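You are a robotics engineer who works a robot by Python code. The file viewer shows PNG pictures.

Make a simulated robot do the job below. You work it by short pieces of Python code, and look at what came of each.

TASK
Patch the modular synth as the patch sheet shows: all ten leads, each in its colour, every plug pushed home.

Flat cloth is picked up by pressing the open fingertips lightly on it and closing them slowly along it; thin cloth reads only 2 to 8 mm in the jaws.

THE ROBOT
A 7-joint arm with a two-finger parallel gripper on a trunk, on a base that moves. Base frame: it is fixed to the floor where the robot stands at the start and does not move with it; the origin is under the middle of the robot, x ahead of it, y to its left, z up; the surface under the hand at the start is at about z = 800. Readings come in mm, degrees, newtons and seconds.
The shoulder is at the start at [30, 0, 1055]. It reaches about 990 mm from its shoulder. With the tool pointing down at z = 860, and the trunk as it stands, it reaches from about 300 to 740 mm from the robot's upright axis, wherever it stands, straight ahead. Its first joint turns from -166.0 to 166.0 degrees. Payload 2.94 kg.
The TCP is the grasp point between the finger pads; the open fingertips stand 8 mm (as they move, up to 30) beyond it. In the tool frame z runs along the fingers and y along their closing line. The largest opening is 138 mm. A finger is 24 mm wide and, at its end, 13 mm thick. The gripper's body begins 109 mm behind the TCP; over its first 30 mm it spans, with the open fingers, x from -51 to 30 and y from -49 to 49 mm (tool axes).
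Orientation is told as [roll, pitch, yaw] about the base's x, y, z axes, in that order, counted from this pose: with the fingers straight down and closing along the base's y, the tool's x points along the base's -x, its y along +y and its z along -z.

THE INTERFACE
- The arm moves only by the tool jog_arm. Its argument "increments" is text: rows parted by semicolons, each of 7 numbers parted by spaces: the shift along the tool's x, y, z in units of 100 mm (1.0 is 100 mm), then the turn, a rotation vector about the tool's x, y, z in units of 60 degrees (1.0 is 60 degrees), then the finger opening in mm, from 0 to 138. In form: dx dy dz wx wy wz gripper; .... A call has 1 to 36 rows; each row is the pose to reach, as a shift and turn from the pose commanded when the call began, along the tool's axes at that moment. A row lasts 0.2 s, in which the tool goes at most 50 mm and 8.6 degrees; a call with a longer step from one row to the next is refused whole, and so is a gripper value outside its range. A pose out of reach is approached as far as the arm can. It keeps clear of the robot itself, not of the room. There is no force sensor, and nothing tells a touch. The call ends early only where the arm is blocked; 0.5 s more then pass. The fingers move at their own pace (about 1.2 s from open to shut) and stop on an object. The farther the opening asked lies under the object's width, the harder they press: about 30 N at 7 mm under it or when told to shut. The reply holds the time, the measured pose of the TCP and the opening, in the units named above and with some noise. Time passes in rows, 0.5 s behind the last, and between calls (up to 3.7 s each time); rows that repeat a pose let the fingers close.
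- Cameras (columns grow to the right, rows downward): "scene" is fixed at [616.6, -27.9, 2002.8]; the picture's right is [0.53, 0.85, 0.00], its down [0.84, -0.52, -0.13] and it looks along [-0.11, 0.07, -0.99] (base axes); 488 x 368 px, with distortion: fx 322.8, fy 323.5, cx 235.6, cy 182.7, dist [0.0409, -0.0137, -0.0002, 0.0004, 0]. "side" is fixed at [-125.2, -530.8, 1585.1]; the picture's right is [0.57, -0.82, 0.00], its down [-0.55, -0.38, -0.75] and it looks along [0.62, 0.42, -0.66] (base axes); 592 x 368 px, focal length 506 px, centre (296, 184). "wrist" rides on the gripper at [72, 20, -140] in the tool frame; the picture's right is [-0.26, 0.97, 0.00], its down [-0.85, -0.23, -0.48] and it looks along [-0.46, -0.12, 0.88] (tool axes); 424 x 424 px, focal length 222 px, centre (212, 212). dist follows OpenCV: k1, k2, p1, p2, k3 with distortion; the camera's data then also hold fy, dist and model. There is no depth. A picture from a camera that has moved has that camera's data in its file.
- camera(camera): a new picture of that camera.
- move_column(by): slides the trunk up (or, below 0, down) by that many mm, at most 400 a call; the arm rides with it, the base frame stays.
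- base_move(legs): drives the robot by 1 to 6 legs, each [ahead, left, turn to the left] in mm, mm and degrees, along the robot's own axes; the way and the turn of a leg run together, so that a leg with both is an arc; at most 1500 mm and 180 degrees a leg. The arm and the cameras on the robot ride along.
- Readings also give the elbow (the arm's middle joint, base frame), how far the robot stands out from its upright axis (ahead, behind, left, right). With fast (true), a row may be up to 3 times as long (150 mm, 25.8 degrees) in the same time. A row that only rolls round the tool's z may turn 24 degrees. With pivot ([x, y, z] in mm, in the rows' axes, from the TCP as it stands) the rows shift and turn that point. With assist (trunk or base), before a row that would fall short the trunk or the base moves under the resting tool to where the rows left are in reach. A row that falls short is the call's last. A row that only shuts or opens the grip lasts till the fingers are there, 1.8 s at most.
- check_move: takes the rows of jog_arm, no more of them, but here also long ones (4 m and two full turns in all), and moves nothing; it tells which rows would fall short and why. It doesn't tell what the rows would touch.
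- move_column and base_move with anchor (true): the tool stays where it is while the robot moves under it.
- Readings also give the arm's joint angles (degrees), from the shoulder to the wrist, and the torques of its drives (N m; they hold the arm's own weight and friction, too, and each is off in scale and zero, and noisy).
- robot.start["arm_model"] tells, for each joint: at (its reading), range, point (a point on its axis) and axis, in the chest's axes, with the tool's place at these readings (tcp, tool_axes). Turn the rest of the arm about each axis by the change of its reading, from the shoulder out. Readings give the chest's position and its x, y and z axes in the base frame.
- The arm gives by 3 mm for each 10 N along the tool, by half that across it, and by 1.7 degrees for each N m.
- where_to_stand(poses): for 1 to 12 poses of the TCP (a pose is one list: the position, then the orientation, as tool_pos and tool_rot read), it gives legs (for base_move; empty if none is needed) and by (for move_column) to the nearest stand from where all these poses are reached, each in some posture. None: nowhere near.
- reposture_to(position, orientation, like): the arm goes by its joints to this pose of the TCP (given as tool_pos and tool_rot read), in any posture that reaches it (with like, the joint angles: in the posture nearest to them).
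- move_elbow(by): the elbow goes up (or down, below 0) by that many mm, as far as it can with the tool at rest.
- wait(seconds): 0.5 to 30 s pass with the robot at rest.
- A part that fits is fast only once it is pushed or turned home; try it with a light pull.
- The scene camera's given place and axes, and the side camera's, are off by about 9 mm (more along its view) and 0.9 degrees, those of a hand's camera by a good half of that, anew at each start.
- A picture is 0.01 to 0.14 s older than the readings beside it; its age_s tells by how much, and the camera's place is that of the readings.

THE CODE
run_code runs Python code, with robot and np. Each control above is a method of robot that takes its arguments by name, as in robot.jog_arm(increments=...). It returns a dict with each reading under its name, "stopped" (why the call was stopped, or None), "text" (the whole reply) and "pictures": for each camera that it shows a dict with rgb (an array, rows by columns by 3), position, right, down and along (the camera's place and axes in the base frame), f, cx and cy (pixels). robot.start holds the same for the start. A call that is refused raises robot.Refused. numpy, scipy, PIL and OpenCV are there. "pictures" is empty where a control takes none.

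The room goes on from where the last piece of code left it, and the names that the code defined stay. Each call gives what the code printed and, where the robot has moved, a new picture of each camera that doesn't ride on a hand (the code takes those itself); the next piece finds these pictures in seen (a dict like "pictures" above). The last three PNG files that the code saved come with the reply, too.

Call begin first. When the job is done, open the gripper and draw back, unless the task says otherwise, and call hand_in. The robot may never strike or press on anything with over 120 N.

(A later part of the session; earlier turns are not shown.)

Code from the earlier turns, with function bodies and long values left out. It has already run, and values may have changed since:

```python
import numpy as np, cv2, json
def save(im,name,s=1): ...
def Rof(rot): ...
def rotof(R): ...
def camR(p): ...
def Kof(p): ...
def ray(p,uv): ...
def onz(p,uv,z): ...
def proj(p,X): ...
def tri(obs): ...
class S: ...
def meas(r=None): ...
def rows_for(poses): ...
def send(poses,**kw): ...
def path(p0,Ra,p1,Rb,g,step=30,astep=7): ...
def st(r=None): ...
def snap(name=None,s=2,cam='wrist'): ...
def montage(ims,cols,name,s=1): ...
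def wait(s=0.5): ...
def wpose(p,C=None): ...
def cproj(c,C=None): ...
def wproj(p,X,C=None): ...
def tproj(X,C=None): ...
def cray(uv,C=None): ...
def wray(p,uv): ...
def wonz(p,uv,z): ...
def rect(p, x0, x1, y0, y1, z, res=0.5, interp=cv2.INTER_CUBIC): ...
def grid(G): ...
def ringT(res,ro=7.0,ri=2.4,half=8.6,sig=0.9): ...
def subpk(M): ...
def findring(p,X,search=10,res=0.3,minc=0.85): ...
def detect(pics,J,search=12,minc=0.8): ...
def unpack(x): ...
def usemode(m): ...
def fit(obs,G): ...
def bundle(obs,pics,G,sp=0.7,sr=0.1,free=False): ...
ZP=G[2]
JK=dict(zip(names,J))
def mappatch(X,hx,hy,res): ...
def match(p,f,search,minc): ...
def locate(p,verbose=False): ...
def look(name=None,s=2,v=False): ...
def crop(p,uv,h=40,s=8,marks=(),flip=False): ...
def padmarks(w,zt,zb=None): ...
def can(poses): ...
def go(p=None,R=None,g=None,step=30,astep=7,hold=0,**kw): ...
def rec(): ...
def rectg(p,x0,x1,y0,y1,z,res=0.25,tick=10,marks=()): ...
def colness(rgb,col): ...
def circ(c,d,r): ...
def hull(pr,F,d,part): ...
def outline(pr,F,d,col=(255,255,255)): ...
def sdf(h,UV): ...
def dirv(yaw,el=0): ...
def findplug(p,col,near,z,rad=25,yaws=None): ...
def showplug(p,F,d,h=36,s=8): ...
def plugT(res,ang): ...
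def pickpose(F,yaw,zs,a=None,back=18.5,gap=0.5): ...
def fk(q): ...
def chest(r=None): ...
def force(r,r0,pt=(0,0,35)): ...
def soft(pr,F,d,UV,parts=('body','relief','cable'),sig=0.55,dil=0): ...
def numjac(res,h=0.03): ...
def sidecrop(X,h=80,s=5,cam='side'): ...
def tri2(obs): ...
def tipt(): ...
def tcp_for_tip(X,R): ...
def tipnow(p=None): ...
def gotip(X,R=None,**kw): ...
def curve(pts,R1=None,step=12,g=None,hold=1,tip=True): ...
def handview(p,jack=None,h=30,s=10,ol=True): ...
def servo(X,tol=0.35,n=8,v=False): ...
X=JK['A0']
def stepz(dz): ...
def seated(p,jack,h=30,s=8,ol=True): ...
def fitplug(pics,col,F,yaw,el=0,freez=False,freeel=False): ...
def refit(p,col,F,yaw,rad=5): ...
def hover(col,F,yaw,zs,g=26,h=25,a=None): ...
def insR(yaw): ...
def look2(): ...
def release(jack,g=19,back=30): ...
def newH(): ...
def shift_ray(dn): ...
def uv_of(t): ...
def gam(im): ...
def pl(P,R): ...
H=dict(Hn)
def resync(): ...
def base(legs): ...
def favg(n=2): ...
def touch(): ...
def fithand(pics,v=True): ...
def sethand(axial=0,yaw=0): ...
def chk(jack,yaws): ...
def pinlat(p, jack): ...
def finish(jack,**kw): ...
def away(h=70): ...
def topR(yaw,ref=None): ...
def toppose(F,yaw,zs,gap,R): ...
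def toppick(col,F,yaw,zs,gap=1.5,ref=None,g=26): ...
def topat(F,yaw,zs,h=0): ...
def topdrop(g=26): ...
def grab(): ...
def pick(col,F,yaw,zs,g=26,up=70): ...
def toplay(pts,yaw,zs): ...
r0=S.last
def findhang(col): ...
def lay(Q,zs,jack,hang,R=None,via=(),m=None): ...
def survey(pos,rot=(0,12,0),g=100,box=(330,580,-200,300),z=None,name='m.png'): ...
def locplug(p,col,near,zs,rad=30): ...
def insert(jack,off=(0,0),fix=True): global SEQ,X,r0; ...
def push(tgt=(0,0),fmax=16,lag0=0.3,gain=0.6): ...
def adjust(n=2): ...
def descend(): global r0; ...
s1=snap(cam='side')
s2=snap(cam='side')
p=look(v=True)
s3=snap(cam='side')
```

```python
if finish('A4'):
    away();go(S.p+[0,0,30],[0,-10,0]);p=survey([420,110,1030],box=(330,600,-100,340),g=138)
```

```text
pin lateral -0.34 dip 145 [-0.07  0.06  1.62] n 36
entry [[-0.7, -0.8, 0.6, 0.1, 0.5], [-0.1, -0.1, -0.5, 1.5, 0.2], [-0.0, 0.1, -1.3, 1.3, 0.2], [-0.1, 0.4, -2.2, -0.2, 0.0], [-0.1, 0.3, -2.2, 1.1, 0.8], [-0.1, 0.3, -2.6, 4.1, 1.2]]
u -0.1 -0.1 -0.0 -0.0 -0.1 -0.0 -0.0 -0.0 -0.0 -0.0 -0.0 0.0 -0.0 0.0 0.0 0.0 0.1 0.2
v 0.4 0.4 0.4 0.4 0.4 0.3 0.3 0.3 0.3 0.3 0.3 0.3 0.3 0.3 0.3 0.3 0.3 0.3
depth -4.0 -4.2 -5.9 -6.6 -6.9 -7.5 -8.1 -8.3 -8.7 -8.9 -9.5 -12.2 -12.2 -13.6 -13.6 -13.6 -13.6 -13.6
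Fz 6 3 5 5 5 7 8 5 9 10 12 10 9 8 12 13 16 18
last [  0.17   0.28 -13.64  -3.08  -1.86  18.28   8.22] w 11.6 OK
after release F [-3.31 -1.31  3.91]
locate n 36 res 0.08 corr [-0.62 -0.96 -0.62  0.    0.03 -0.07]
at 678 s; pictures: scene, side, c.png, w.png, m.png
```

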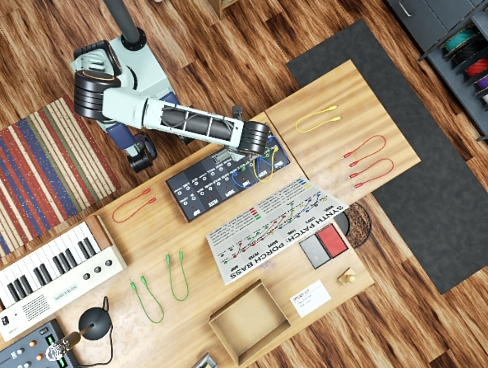

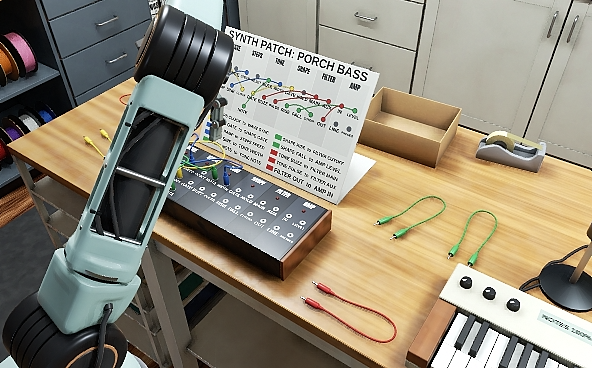

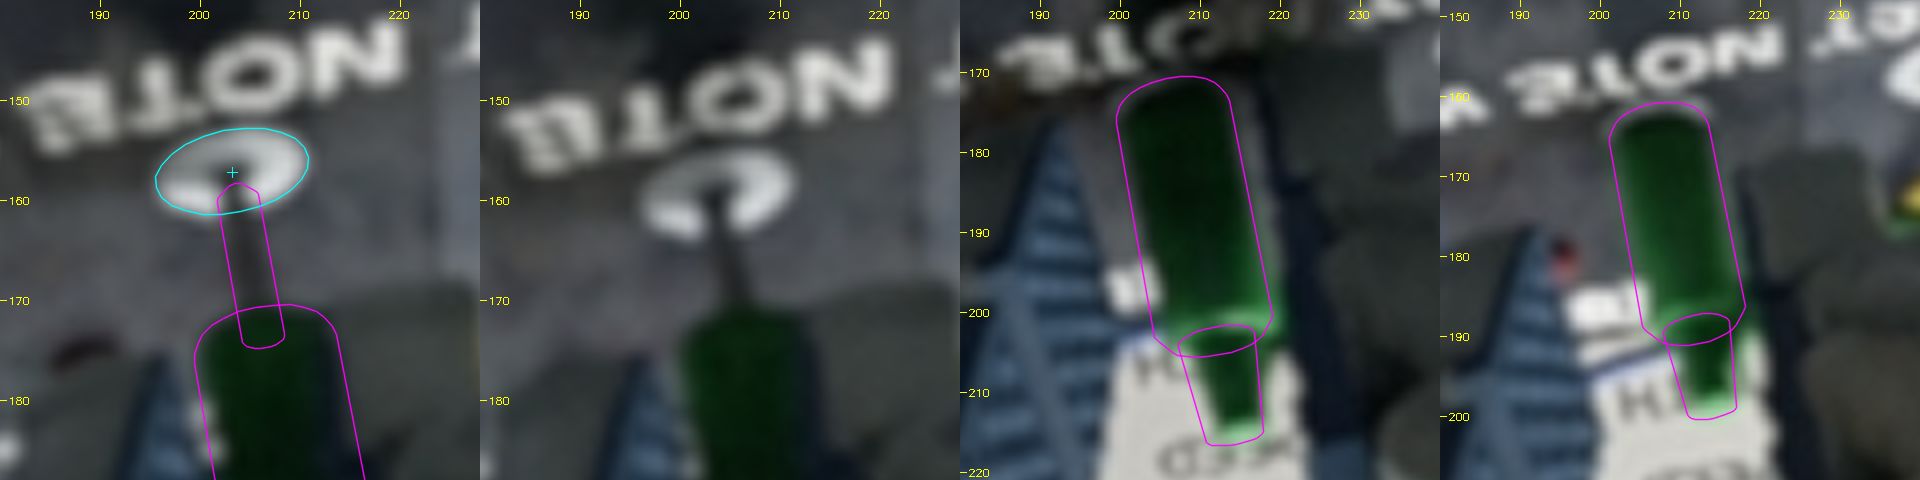

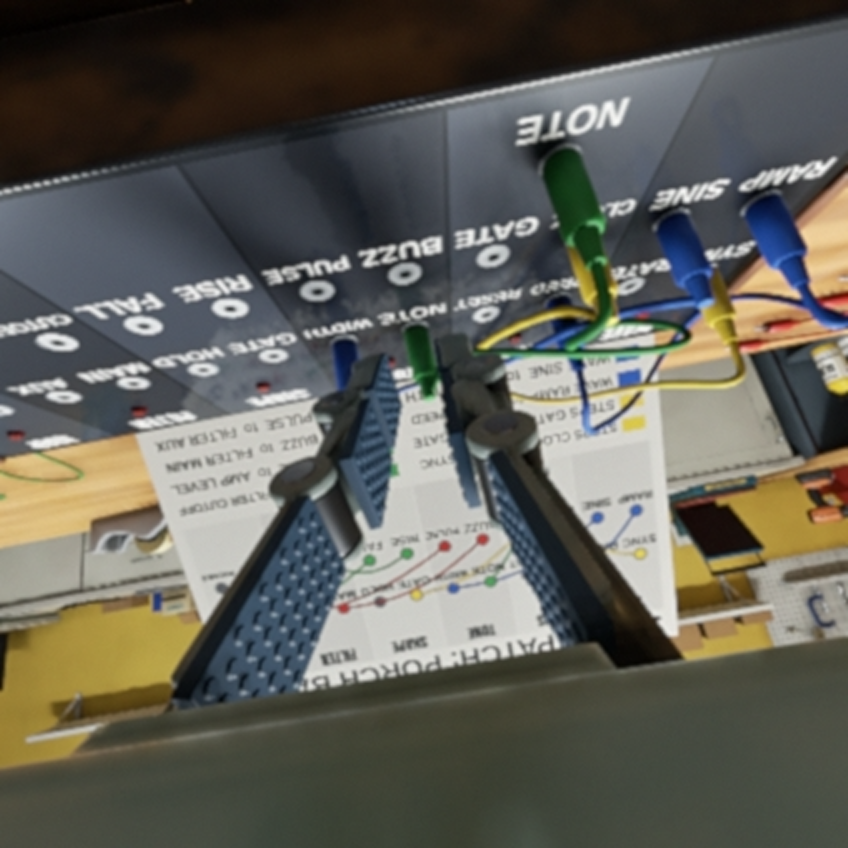

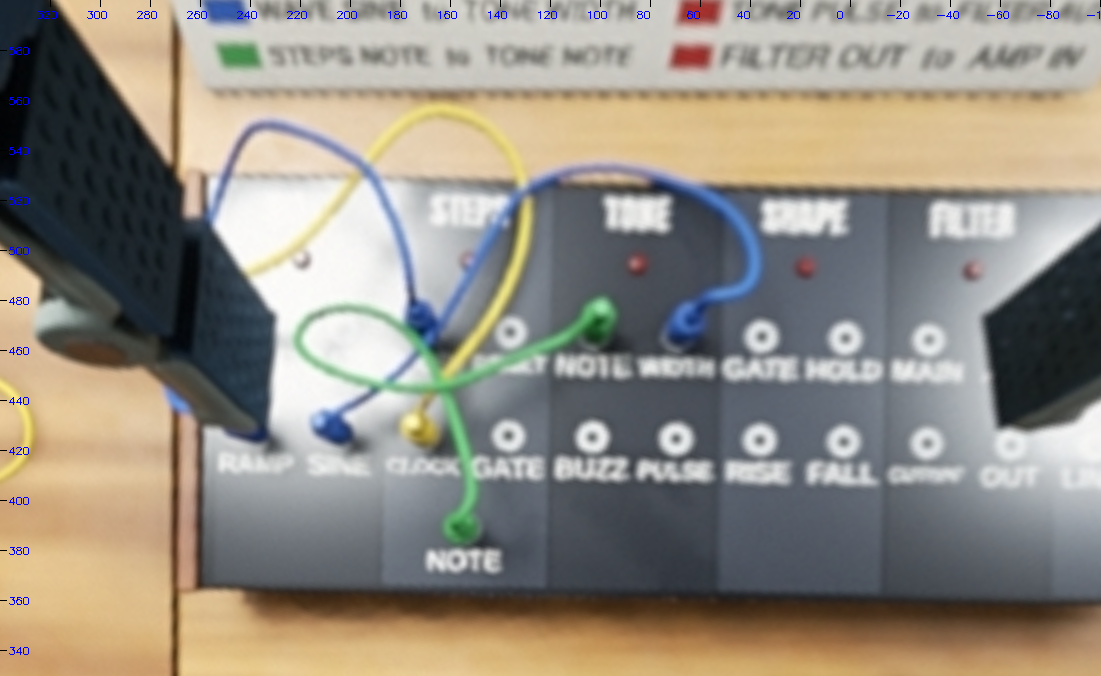

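```python
A=50.;BACK=18.8
go([400,60,1080],[0,0,0],g=60);base([[20,220,0]])
go([450,470,960],[0,0,-30]);p=survey([460,500,920],(0,10,0),g=138,box=(330,600,300,620),z=804)
F,yaw=locplug(p,'y',(484,514),800,15);locplug(p,'y',(440,524),800,15)
P,R=pickpose(F,yaw,800);print(can([(P+[0,0,70],R,26),(P,R,26)]));chk('A6',(0,15,30));chk('B3',(60,90))
```

```text
None [-31.2, 90.2, 0.1] [419.4, 271.8, 1081.1] [0.0, 0.0, 0.3] [-28.5, 87.2, 1054.9]
locate: too few 0
plug [484.26 527.87 805.9 ] yaw 74.5 score 0.63 rms 0.18
plug [439.56 537.32 805.9 ] yaw 77.5 score 0.76 rms 0.11
(True, 'every row is in reach')
A6 0 would fall short: row 2, 3 (row 2: joint 4 at its end (1 is at the shoulder); short by 11.0 mm and 0.0 degrees; the last pose is in reach with the tru
A6 15 every row is in reach
A6 30 every row is in reach
B3 60 every row is in reach
B3 90 every row is in reach
at 686 s; pictures: scene, side, m.png
```

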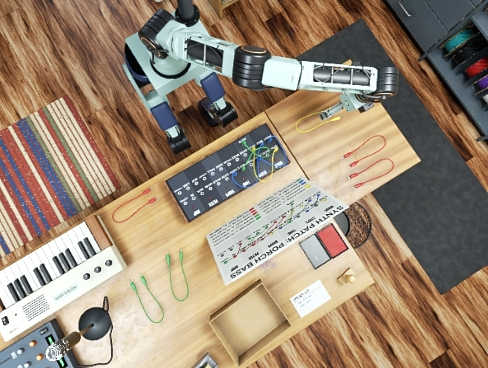

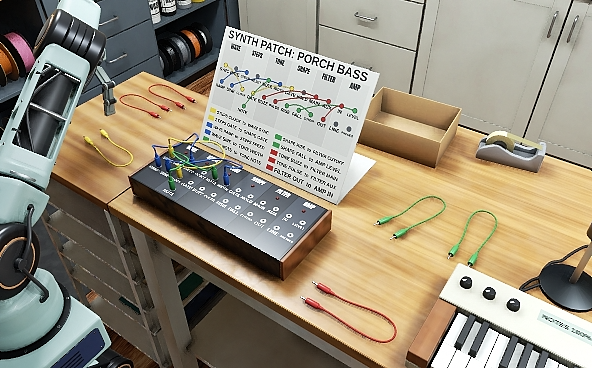

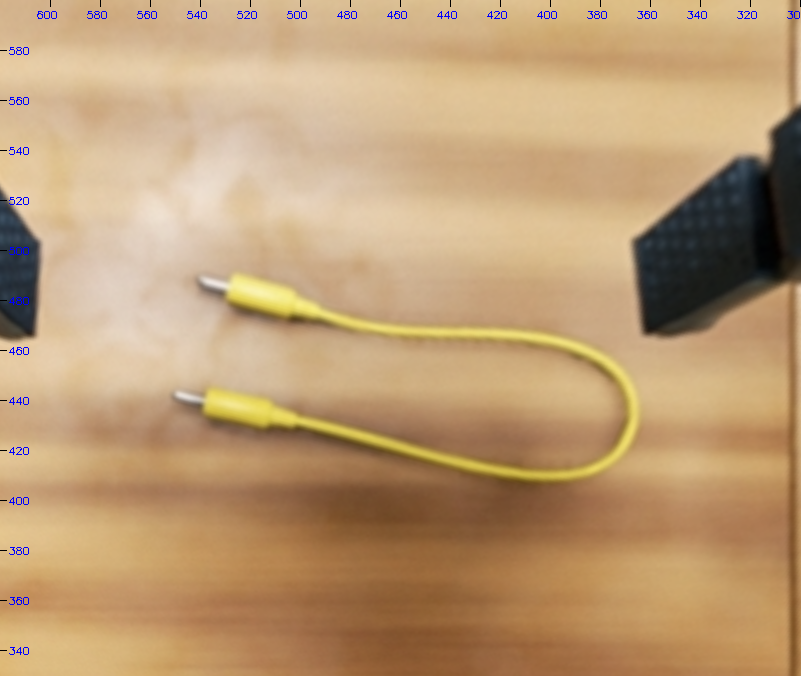

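```python
F,yaw=locplug(p,'y',(440,524),800,15)
go([440,490,940],[0,15,-60],g=26);pick('y',F,yaw,800);assert 10.8<S.last['width']<12.5
curve([[435,510,900],[440,480,1050]],Rof([0,5,-60]),step=15)
curve([[440,430,1180],[440,360,1230]],insR(0),step=15)
curve([[440,-90,1230]],insR(20),step=14);curve([[435,-120,1140]],step=10);wait(4);hang=findhang('y');st()
```

```text
plug [439.56 537.32 805.9 ] yaw 77.5 score 0.76 rms 0.11
hover [440.25 538.36 805.9 ] yaw 78.7 score 0.80 rms 0.11 None vis-cmd [ 0.   -0.36  1.13]
touch 7: corner-zs 0.76 Ft [ 5.04  0.43 39.76] dt [0.64 0.   0.77] back 18.5 score 0.76 rms 0.16 F [0.04 1.29 3.65] loc None
width 11.7 F [1.55 1.04 1.54]
hand fit: axial 1.26 yaw 0.78 tip y 0.17 rms 0.73
t 702.0 pos [434.4 502.6 845.7] rot [  -0.1   49.8 -102. ] w 11.7 | err [ 1.03 -1.79 -0.97] [-0.18  0.1  -0.13] | q [15.2, 56.8, 56.1, 113.6, 1.6, -0.7, 113.5]
hang [ 475. -104.  902.] [  40.   16. -238.] 0.81
t 724.8 pos [ 414.5 -125.8 1187.1] rot [ -0.3 -39.9  20.2] w 11.7 | err [-0.04  1.25 -0.63] [0.07 0.02 0.01] | q [102.2, 68.3, 128.5, 101.3, -54.4, 79.8, -3.7]
at 725 s; pictures: scene, side, c.png, s.png
```

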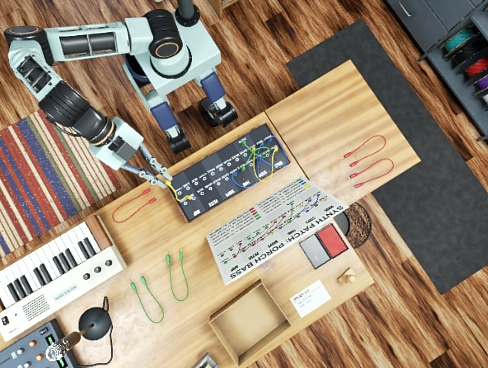

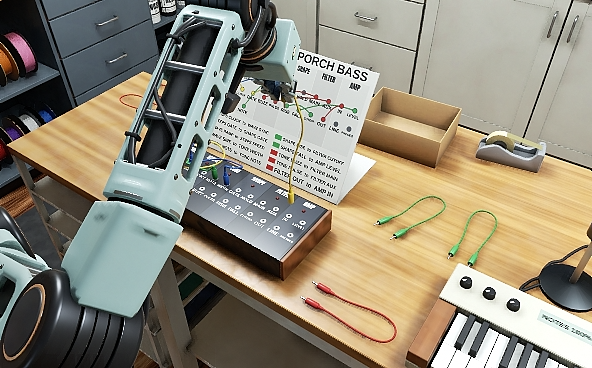

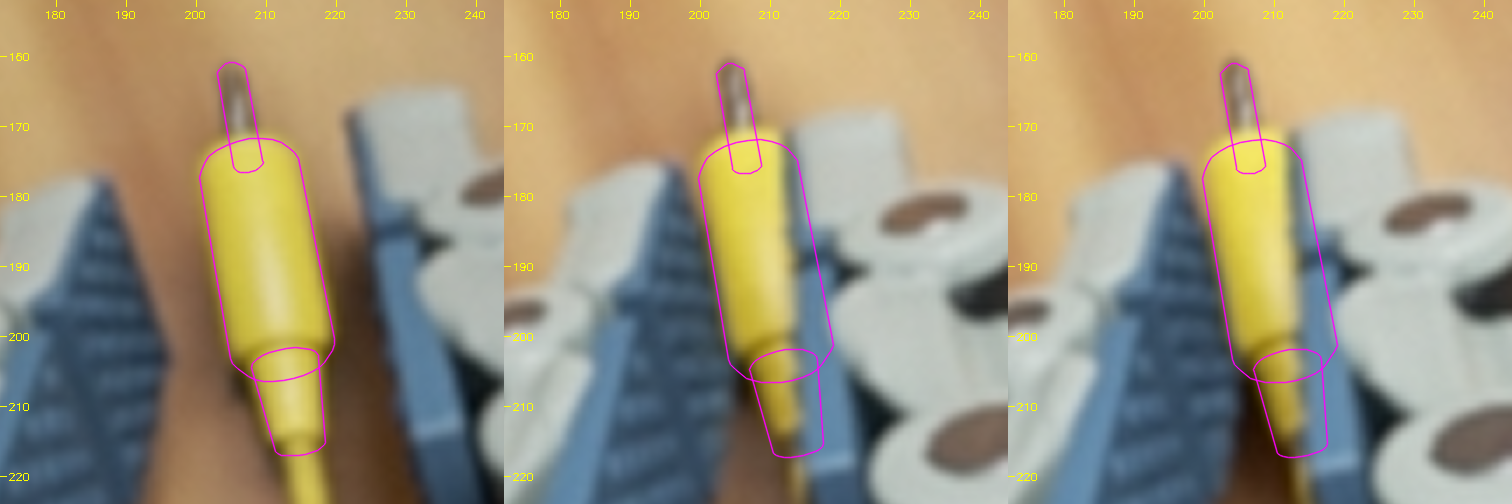

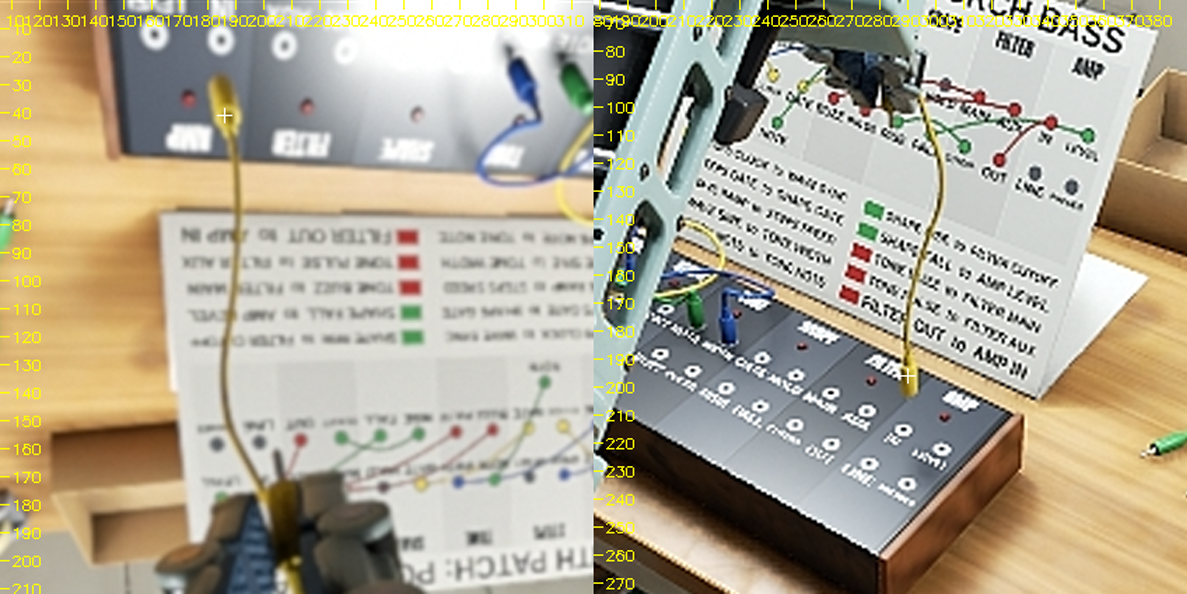

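```python
print(S.last['elbow'])
def elbow(by=300):
    r=robot.move_elbow(by=by);S.last=r;print('elbow',r['elbow'],r['stopped']);st()
elbow(250);sethand(0.5,0.6);wait(3);hang=findhang('y');chk('A6',(10,20,30,45))
```

```text
[-42.1, -236.8, 1206.2]
elbow [-27.1, 27.5, 1408.6] None
t 727.3 pos [ 414.9 -125.7 1186.9] rot [ -0.3 -39.9  20.2] w 11.7 | err [ 0.36  1.35 -0.83] [0.07 0.02 0.01] | q [145.9, 11.3, 108.0, 101.5, 25.9, 62.3, -67.7]
hang [ 476.94 -101.83  898.5 ] [  42.   18. -241.] 0.84
A6 10 every row is in reach
A6 20 every row is in reach
A6 30 every row is in reach
A6 45 every row is in reach
at 730 s; pictures: scene, side, s.png
```

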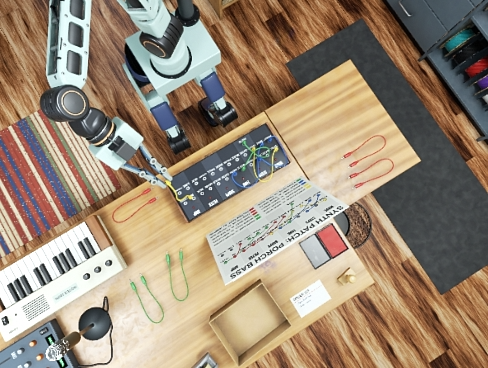

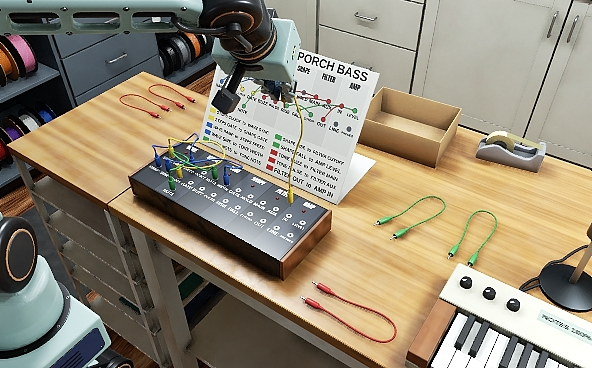

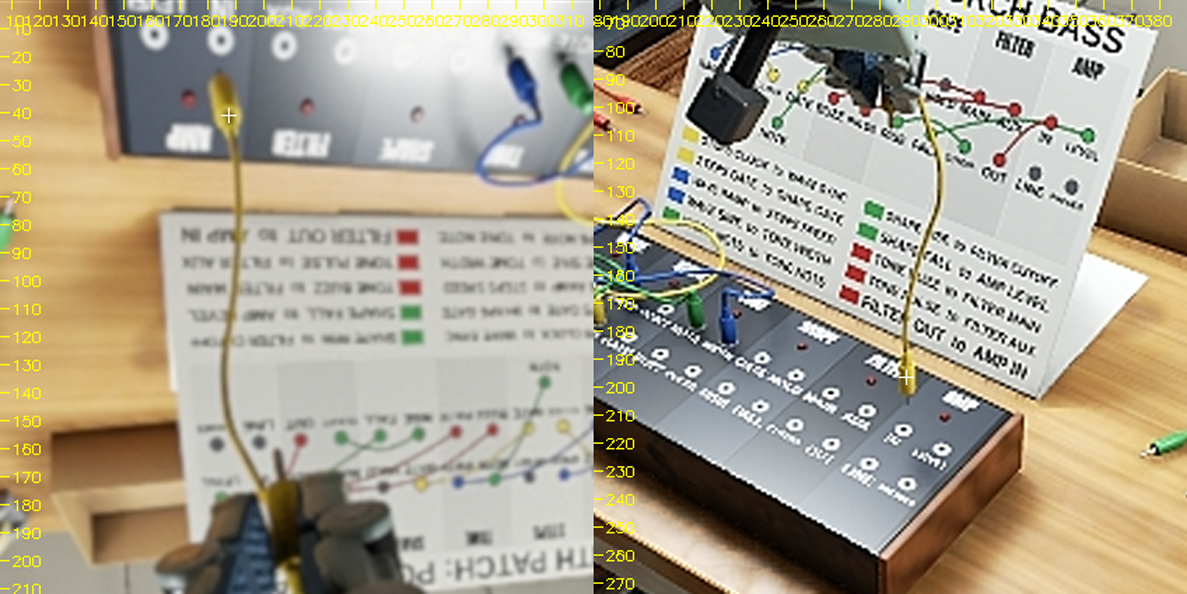

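```python
def lay(Q,zs,jack,hang,R=None,via=(),m=None,c=(265,175)):
    off=hang-tipnow();X=JK[jack];p0=np.array([Q[0]-off[0],Q[1]-off[1],zs-off[2]+24]);ss=[]
    if m is None: m=(X-[*Q,0])*[1,1,0]
    m=np.array(m,float);m/=np.linalg.norm(m)
    curve([p0+[0,0,12]],step=7);wait(3)
    for q in([p0+15*m+[0,0,-10],p0+40*m+[0,0,-35]],[p0+65*m+[0,0,-75]]):
        curve(q,step=7);wait(0.5);ss.append(snap(cam='side'))
    curve([*via,X+[0,0,75]-15*m,X+[0,0,22]],R,step=8);p=look(v=True);st();ss.append(snap(cam='side'))
    save(p['rgb'],'w.png',2);save(gam(handview(p,jack)),'c.png');montage([crop(s,c,80,4) for s in ss],3,'s.png',0.95);return p
p=lay((445,-135),ZP,'A6',hang,insR(20))
```

```text
locate n 47 res 0.08 corr [-0.15  0.11 -0.66  0.03 -0.    0.07]
t 746.7 pos [446.2  27.8 928.7] rot [ -0.7 -39.6  20.3] w 11.7 | err [0.14 0.5  0.5 ] [-0.04  0.3  -0.15] | q [90.7, 23.5, 75.8, 138.5, 31.3, 4.7, -73.1]
at 747 s; pictures: scene, side, w.png, c.png, s.png
```

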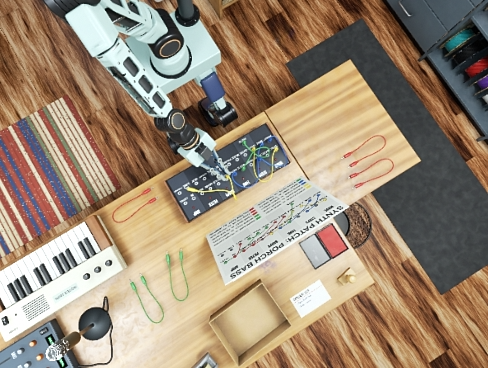

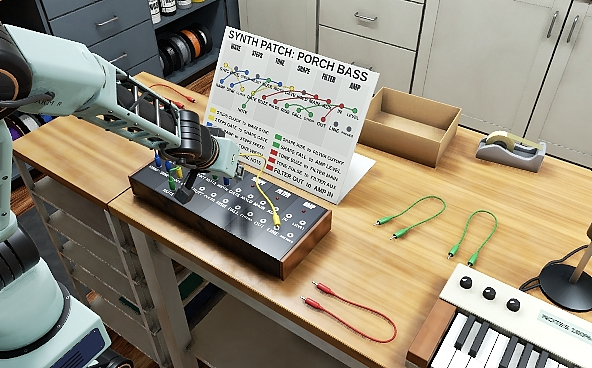

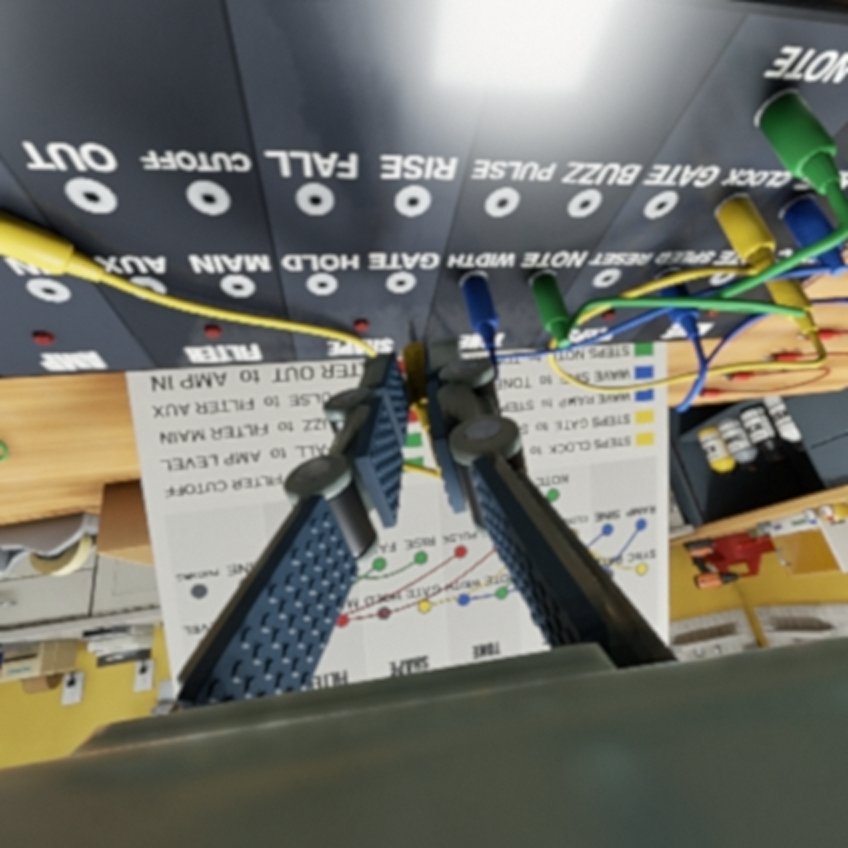

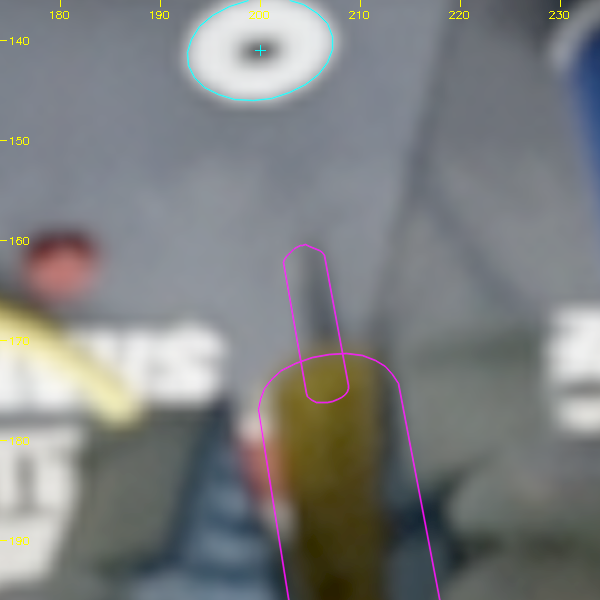

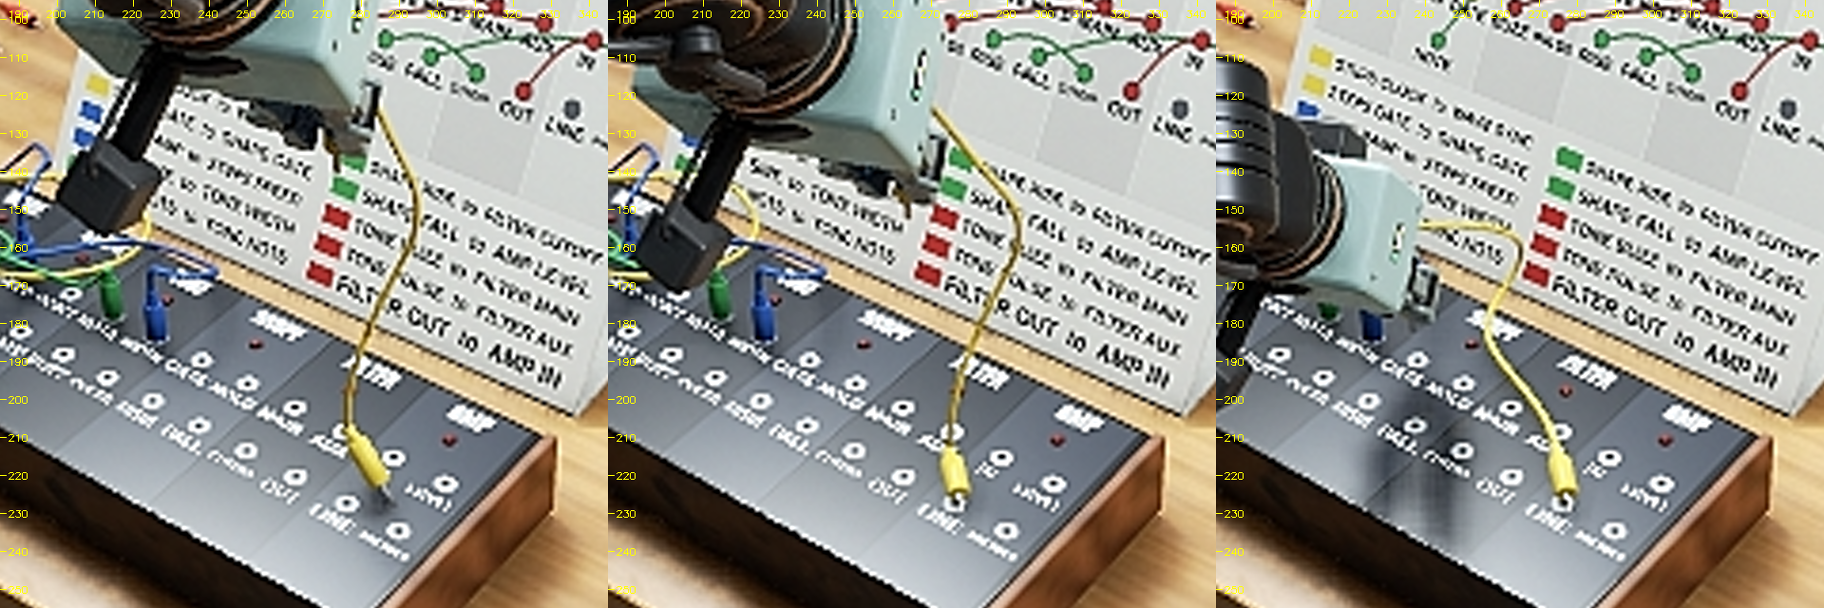

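```python
sethand(0.5,1.0)
if finish('A6'):
    away();go(S.p+[10,0,30],[0,-10,0]);p=survey([440,-70,1000]);F,yaw=locplug(p,'y',(435,-95),ZP);st()
    P,R=pickpose(F,yaw,ZP);print(can([(P+[0,0,70],R,26),(P,R,26)]))
```

```text
pin lateral -0.07 dip 73 [ 0.12 -0.    2.3 ] n 41
entry [[0.1, 0.1, 1.1, 1.8, 0.8], [-0.9, -0.6, -0.0, -1.2, 0.5], [-0.8, 0.8, -0.0, 2.7, 1.3], [0.6, 0.3, -1.0, -0.1, 1.1], [0.5, 0.0, -1.8, 0.0, 1.1], [0.5, 0.0, -1.7, 0.6, 2.0]]
u 0.5 0.5 0.5 0.5 0.5 0.4 0.5 0.5 0.5 0.5 0.5 0.6 0.7 0.7 0.7
v -0.0 -0.0 -0.0 -0.0 -0.0 -0.0 -0.0 -0.0 -0.0 -0.0 -0.0 -0.0 -0.0 -0.0 -0.0
depth -3.1 -4.1 -5.5 -6.7 -6.7 -7.3 -7.6 -7.7 -8.8 -10.0 -10.3 -10.3 -10.9 -10.9 -11.0
Fz 2 5 4 6 2 4 4 7 8 14 13 12 17 13 20
last [  0.65  -0.02 -10.98  -3.94   2.08  19.8    7.72] w 11.7 NOT HOME
at 761 s; pictures: scene, side, c.png
```

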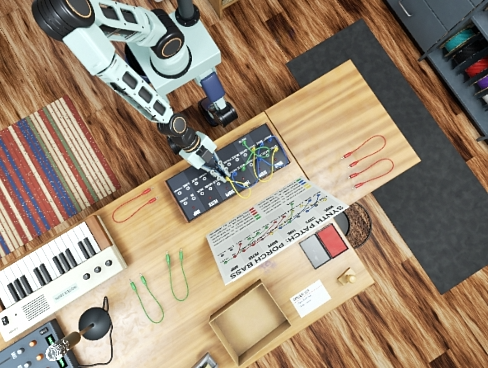

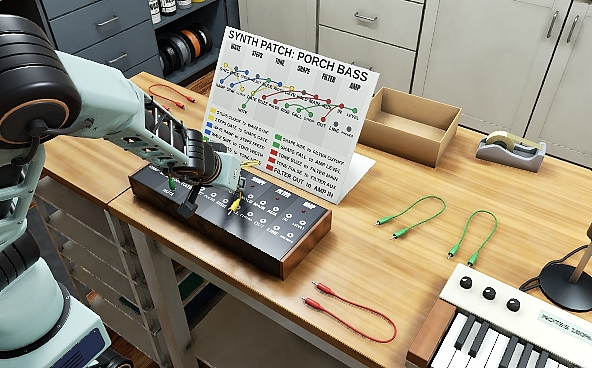

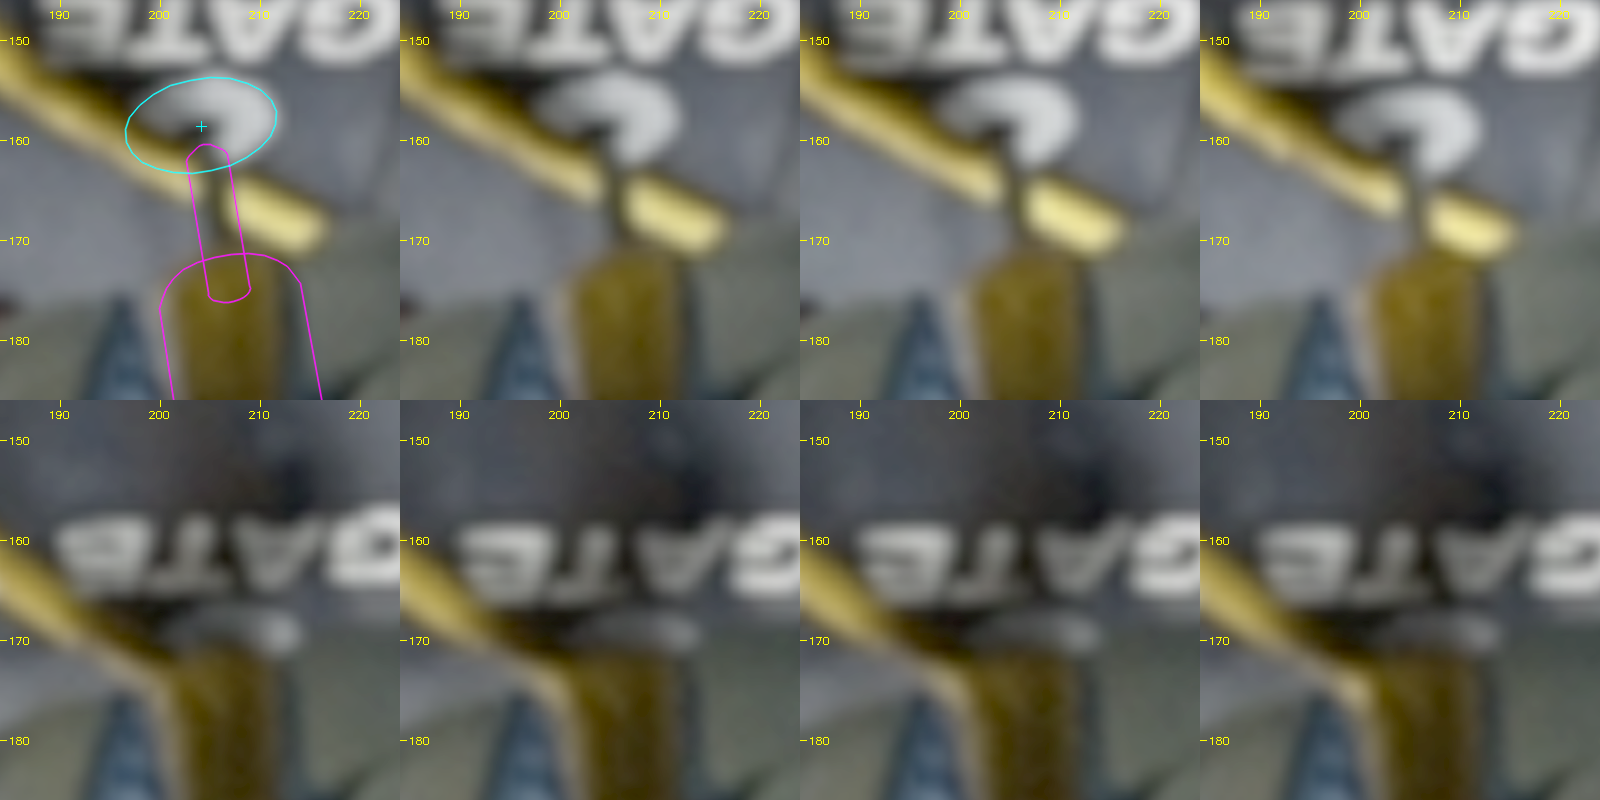

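```python
def pullout():
    u=S.R[:,2]*[1,1,0];u/=np.linalg.norm(u);v=np.cross([0,0,1],u);out=[];t=uv_of(tipnow(look2())-X);t0=t[:2].copy()
    for i in range(22):
        e=np.clip(t0-t[:2],-1,1)*(np.abs(t0-t[:2])>0.4)*0.5
        go(S.p+e[0]*u+e[1]*v+[0,0,1.2]);p=look2();t=uv_of(tipnow(p)-X);Fc=force(S.last,r0,tipt());out.append((round(t[2],1),round(Fc[2])))
        if t[2]>2 or Fc[2]<-20: break
    print(out);return p
p=pullout();go(S.p+[0,0,15],step=8);p=look(v=True)
save(p['rgb'],'w.png',2);save(gam(crop(p,(208,188),36,8,outline(tproj,H['F'],H['d'],(255,0,255)))),'c.png')
montage([sidecrop([470,20,870],60,6),sidecrop([470,20,870],45,8,'scene')],2,'s.png')
```

```text
[(np.float64(-10.2), -1), (np.float64(-9.8), -2), (np.float64(-7.0), -1), (np.float64(-6.5), -1), (np.float64(-5.1), -1), (np.float64(-5.0), 0), (np.float64(-2.1), 1), (np.float64(-1.1), 1), (np.float64(0.2), 1), (np.float64(1.2), 3), (np.float64(2.6), -3)]
locate n 43 res 0.09 corr [-1.12 -0.31 -0.71 -0.12  0.18 -0.01]
at 768 s; pictures: scene, side, w.png, c.png, s.png
```

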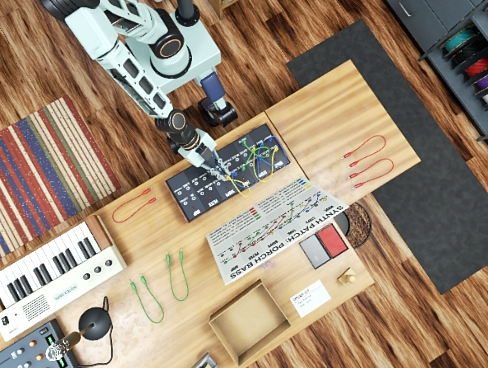

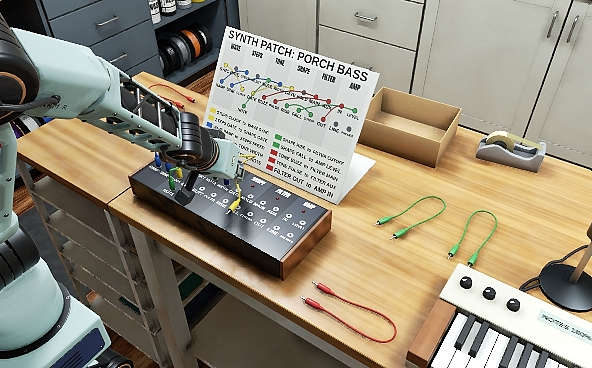

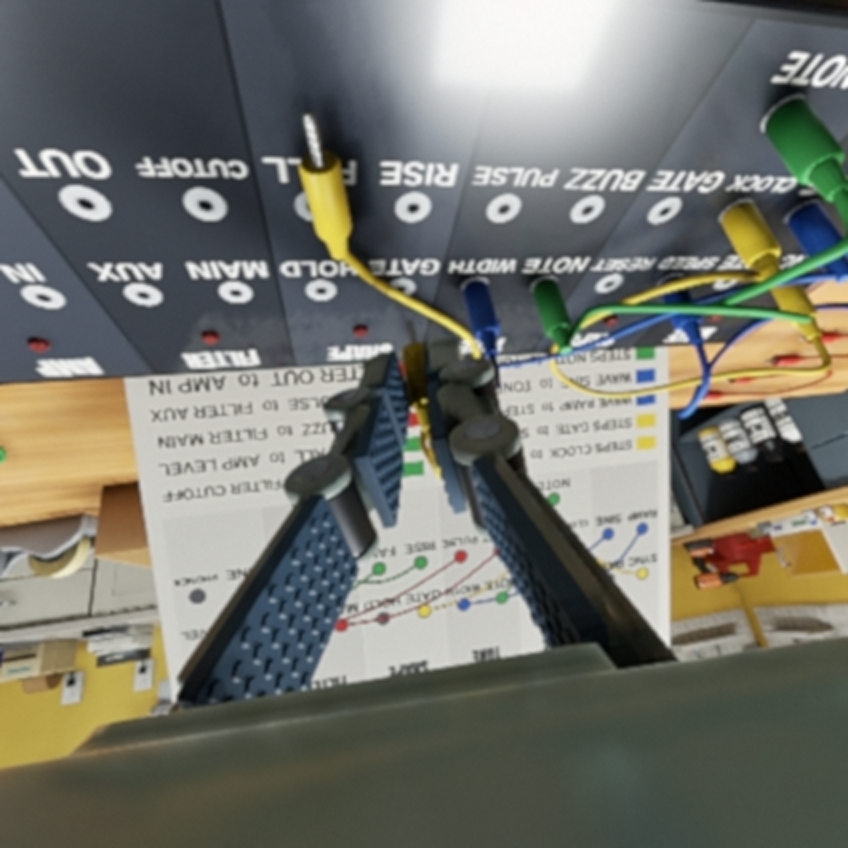

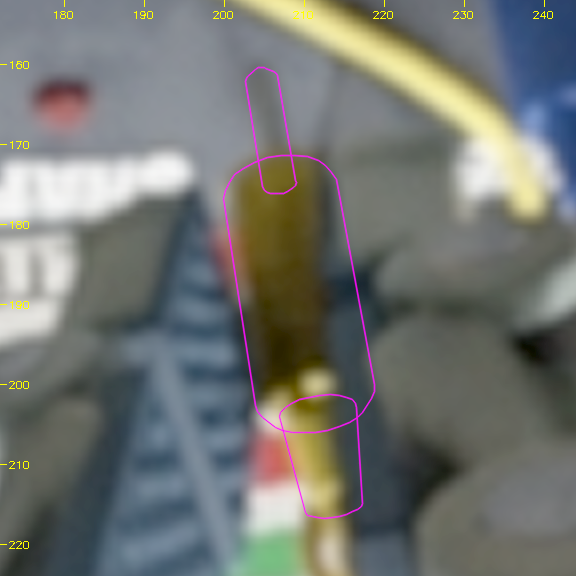

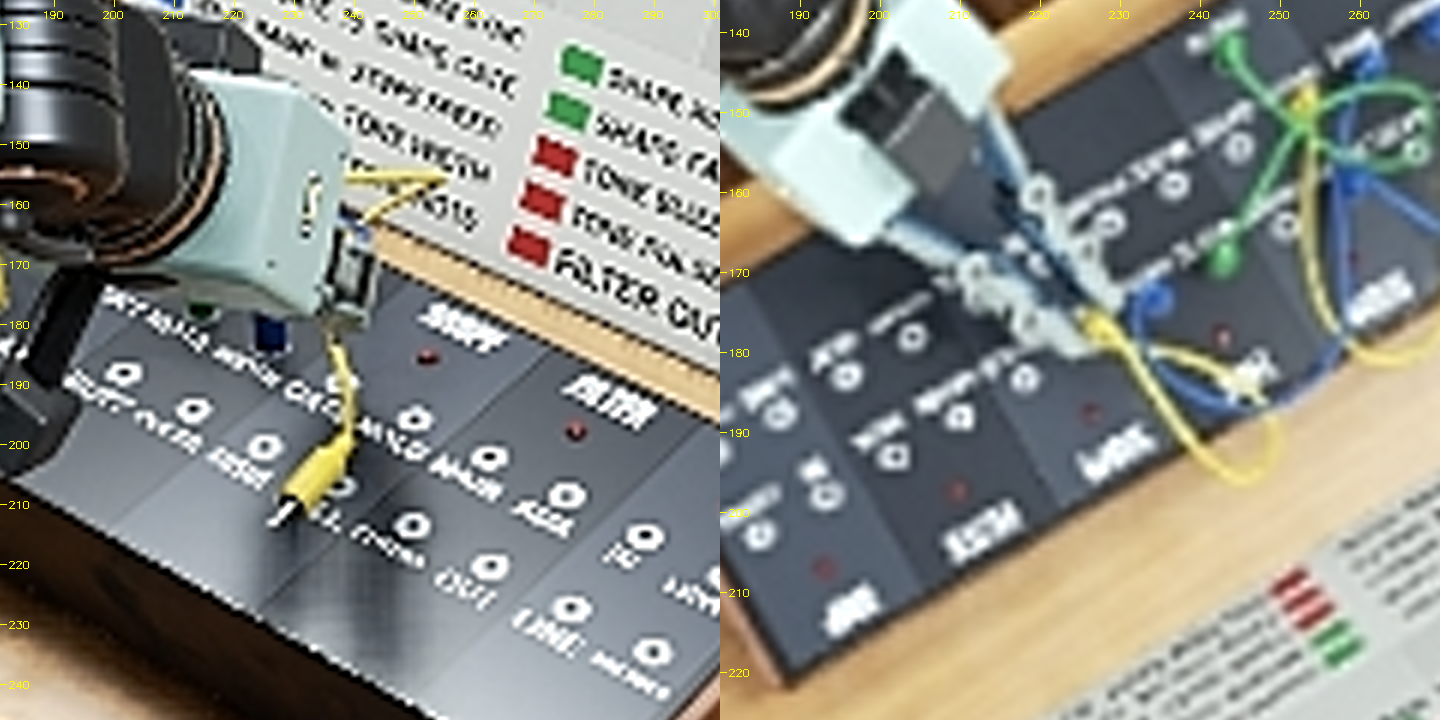

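```python
save(rectg(p,380,540,-70,110,ZP+2,0.2,10,[(JK['A6'],(255,0,0))]),'m.png')
```

```text
at 768 s; pictures: m.png
```

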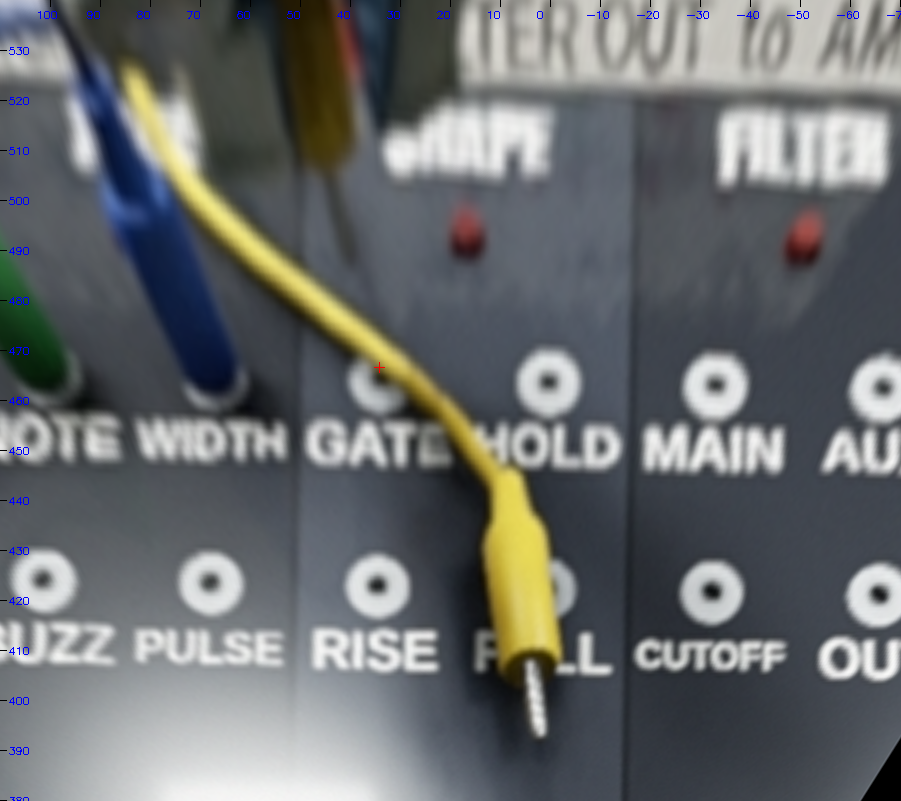

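```python
gotip([450,34,ZP+15],step=8,hold=1);p=look();e=tipnow(p)-tipnow()
gotip(np.array([450,34,ZP+1.0])-e,step=5,hold=1);p=look();print(tipnow(p)-[0,0,ZP]);e=tipnow(p)-tipnow()
gotip(np.array([492,3,ZP+1.0])-e,step=4,hold=1);p=look();print(tipnow(p)-[0,0,ZP]);a=p
gotip(np.array([470,28,ZP+3])-e,step=4,hold=1);wait(2);p=look();print(tipnow(p)-[0,0,ZP])
montage([rectg(q,380,540,-110,110,ZP+2,0.3,10,[(JK['A6'],(255,0,0))]) for q in(a,p)],2,'m.png')
montage([sidecrop([470,20,870],60,6),sidecrop([470,20,870],45,8,'scene')],2,'s.png')
```

```text
[450.06  32.48   1.04]
[492.35   3.71   1.34]
[470.22  29.85   3.27]
at 777 s; pictures: scene, side, m.png, s.png
```

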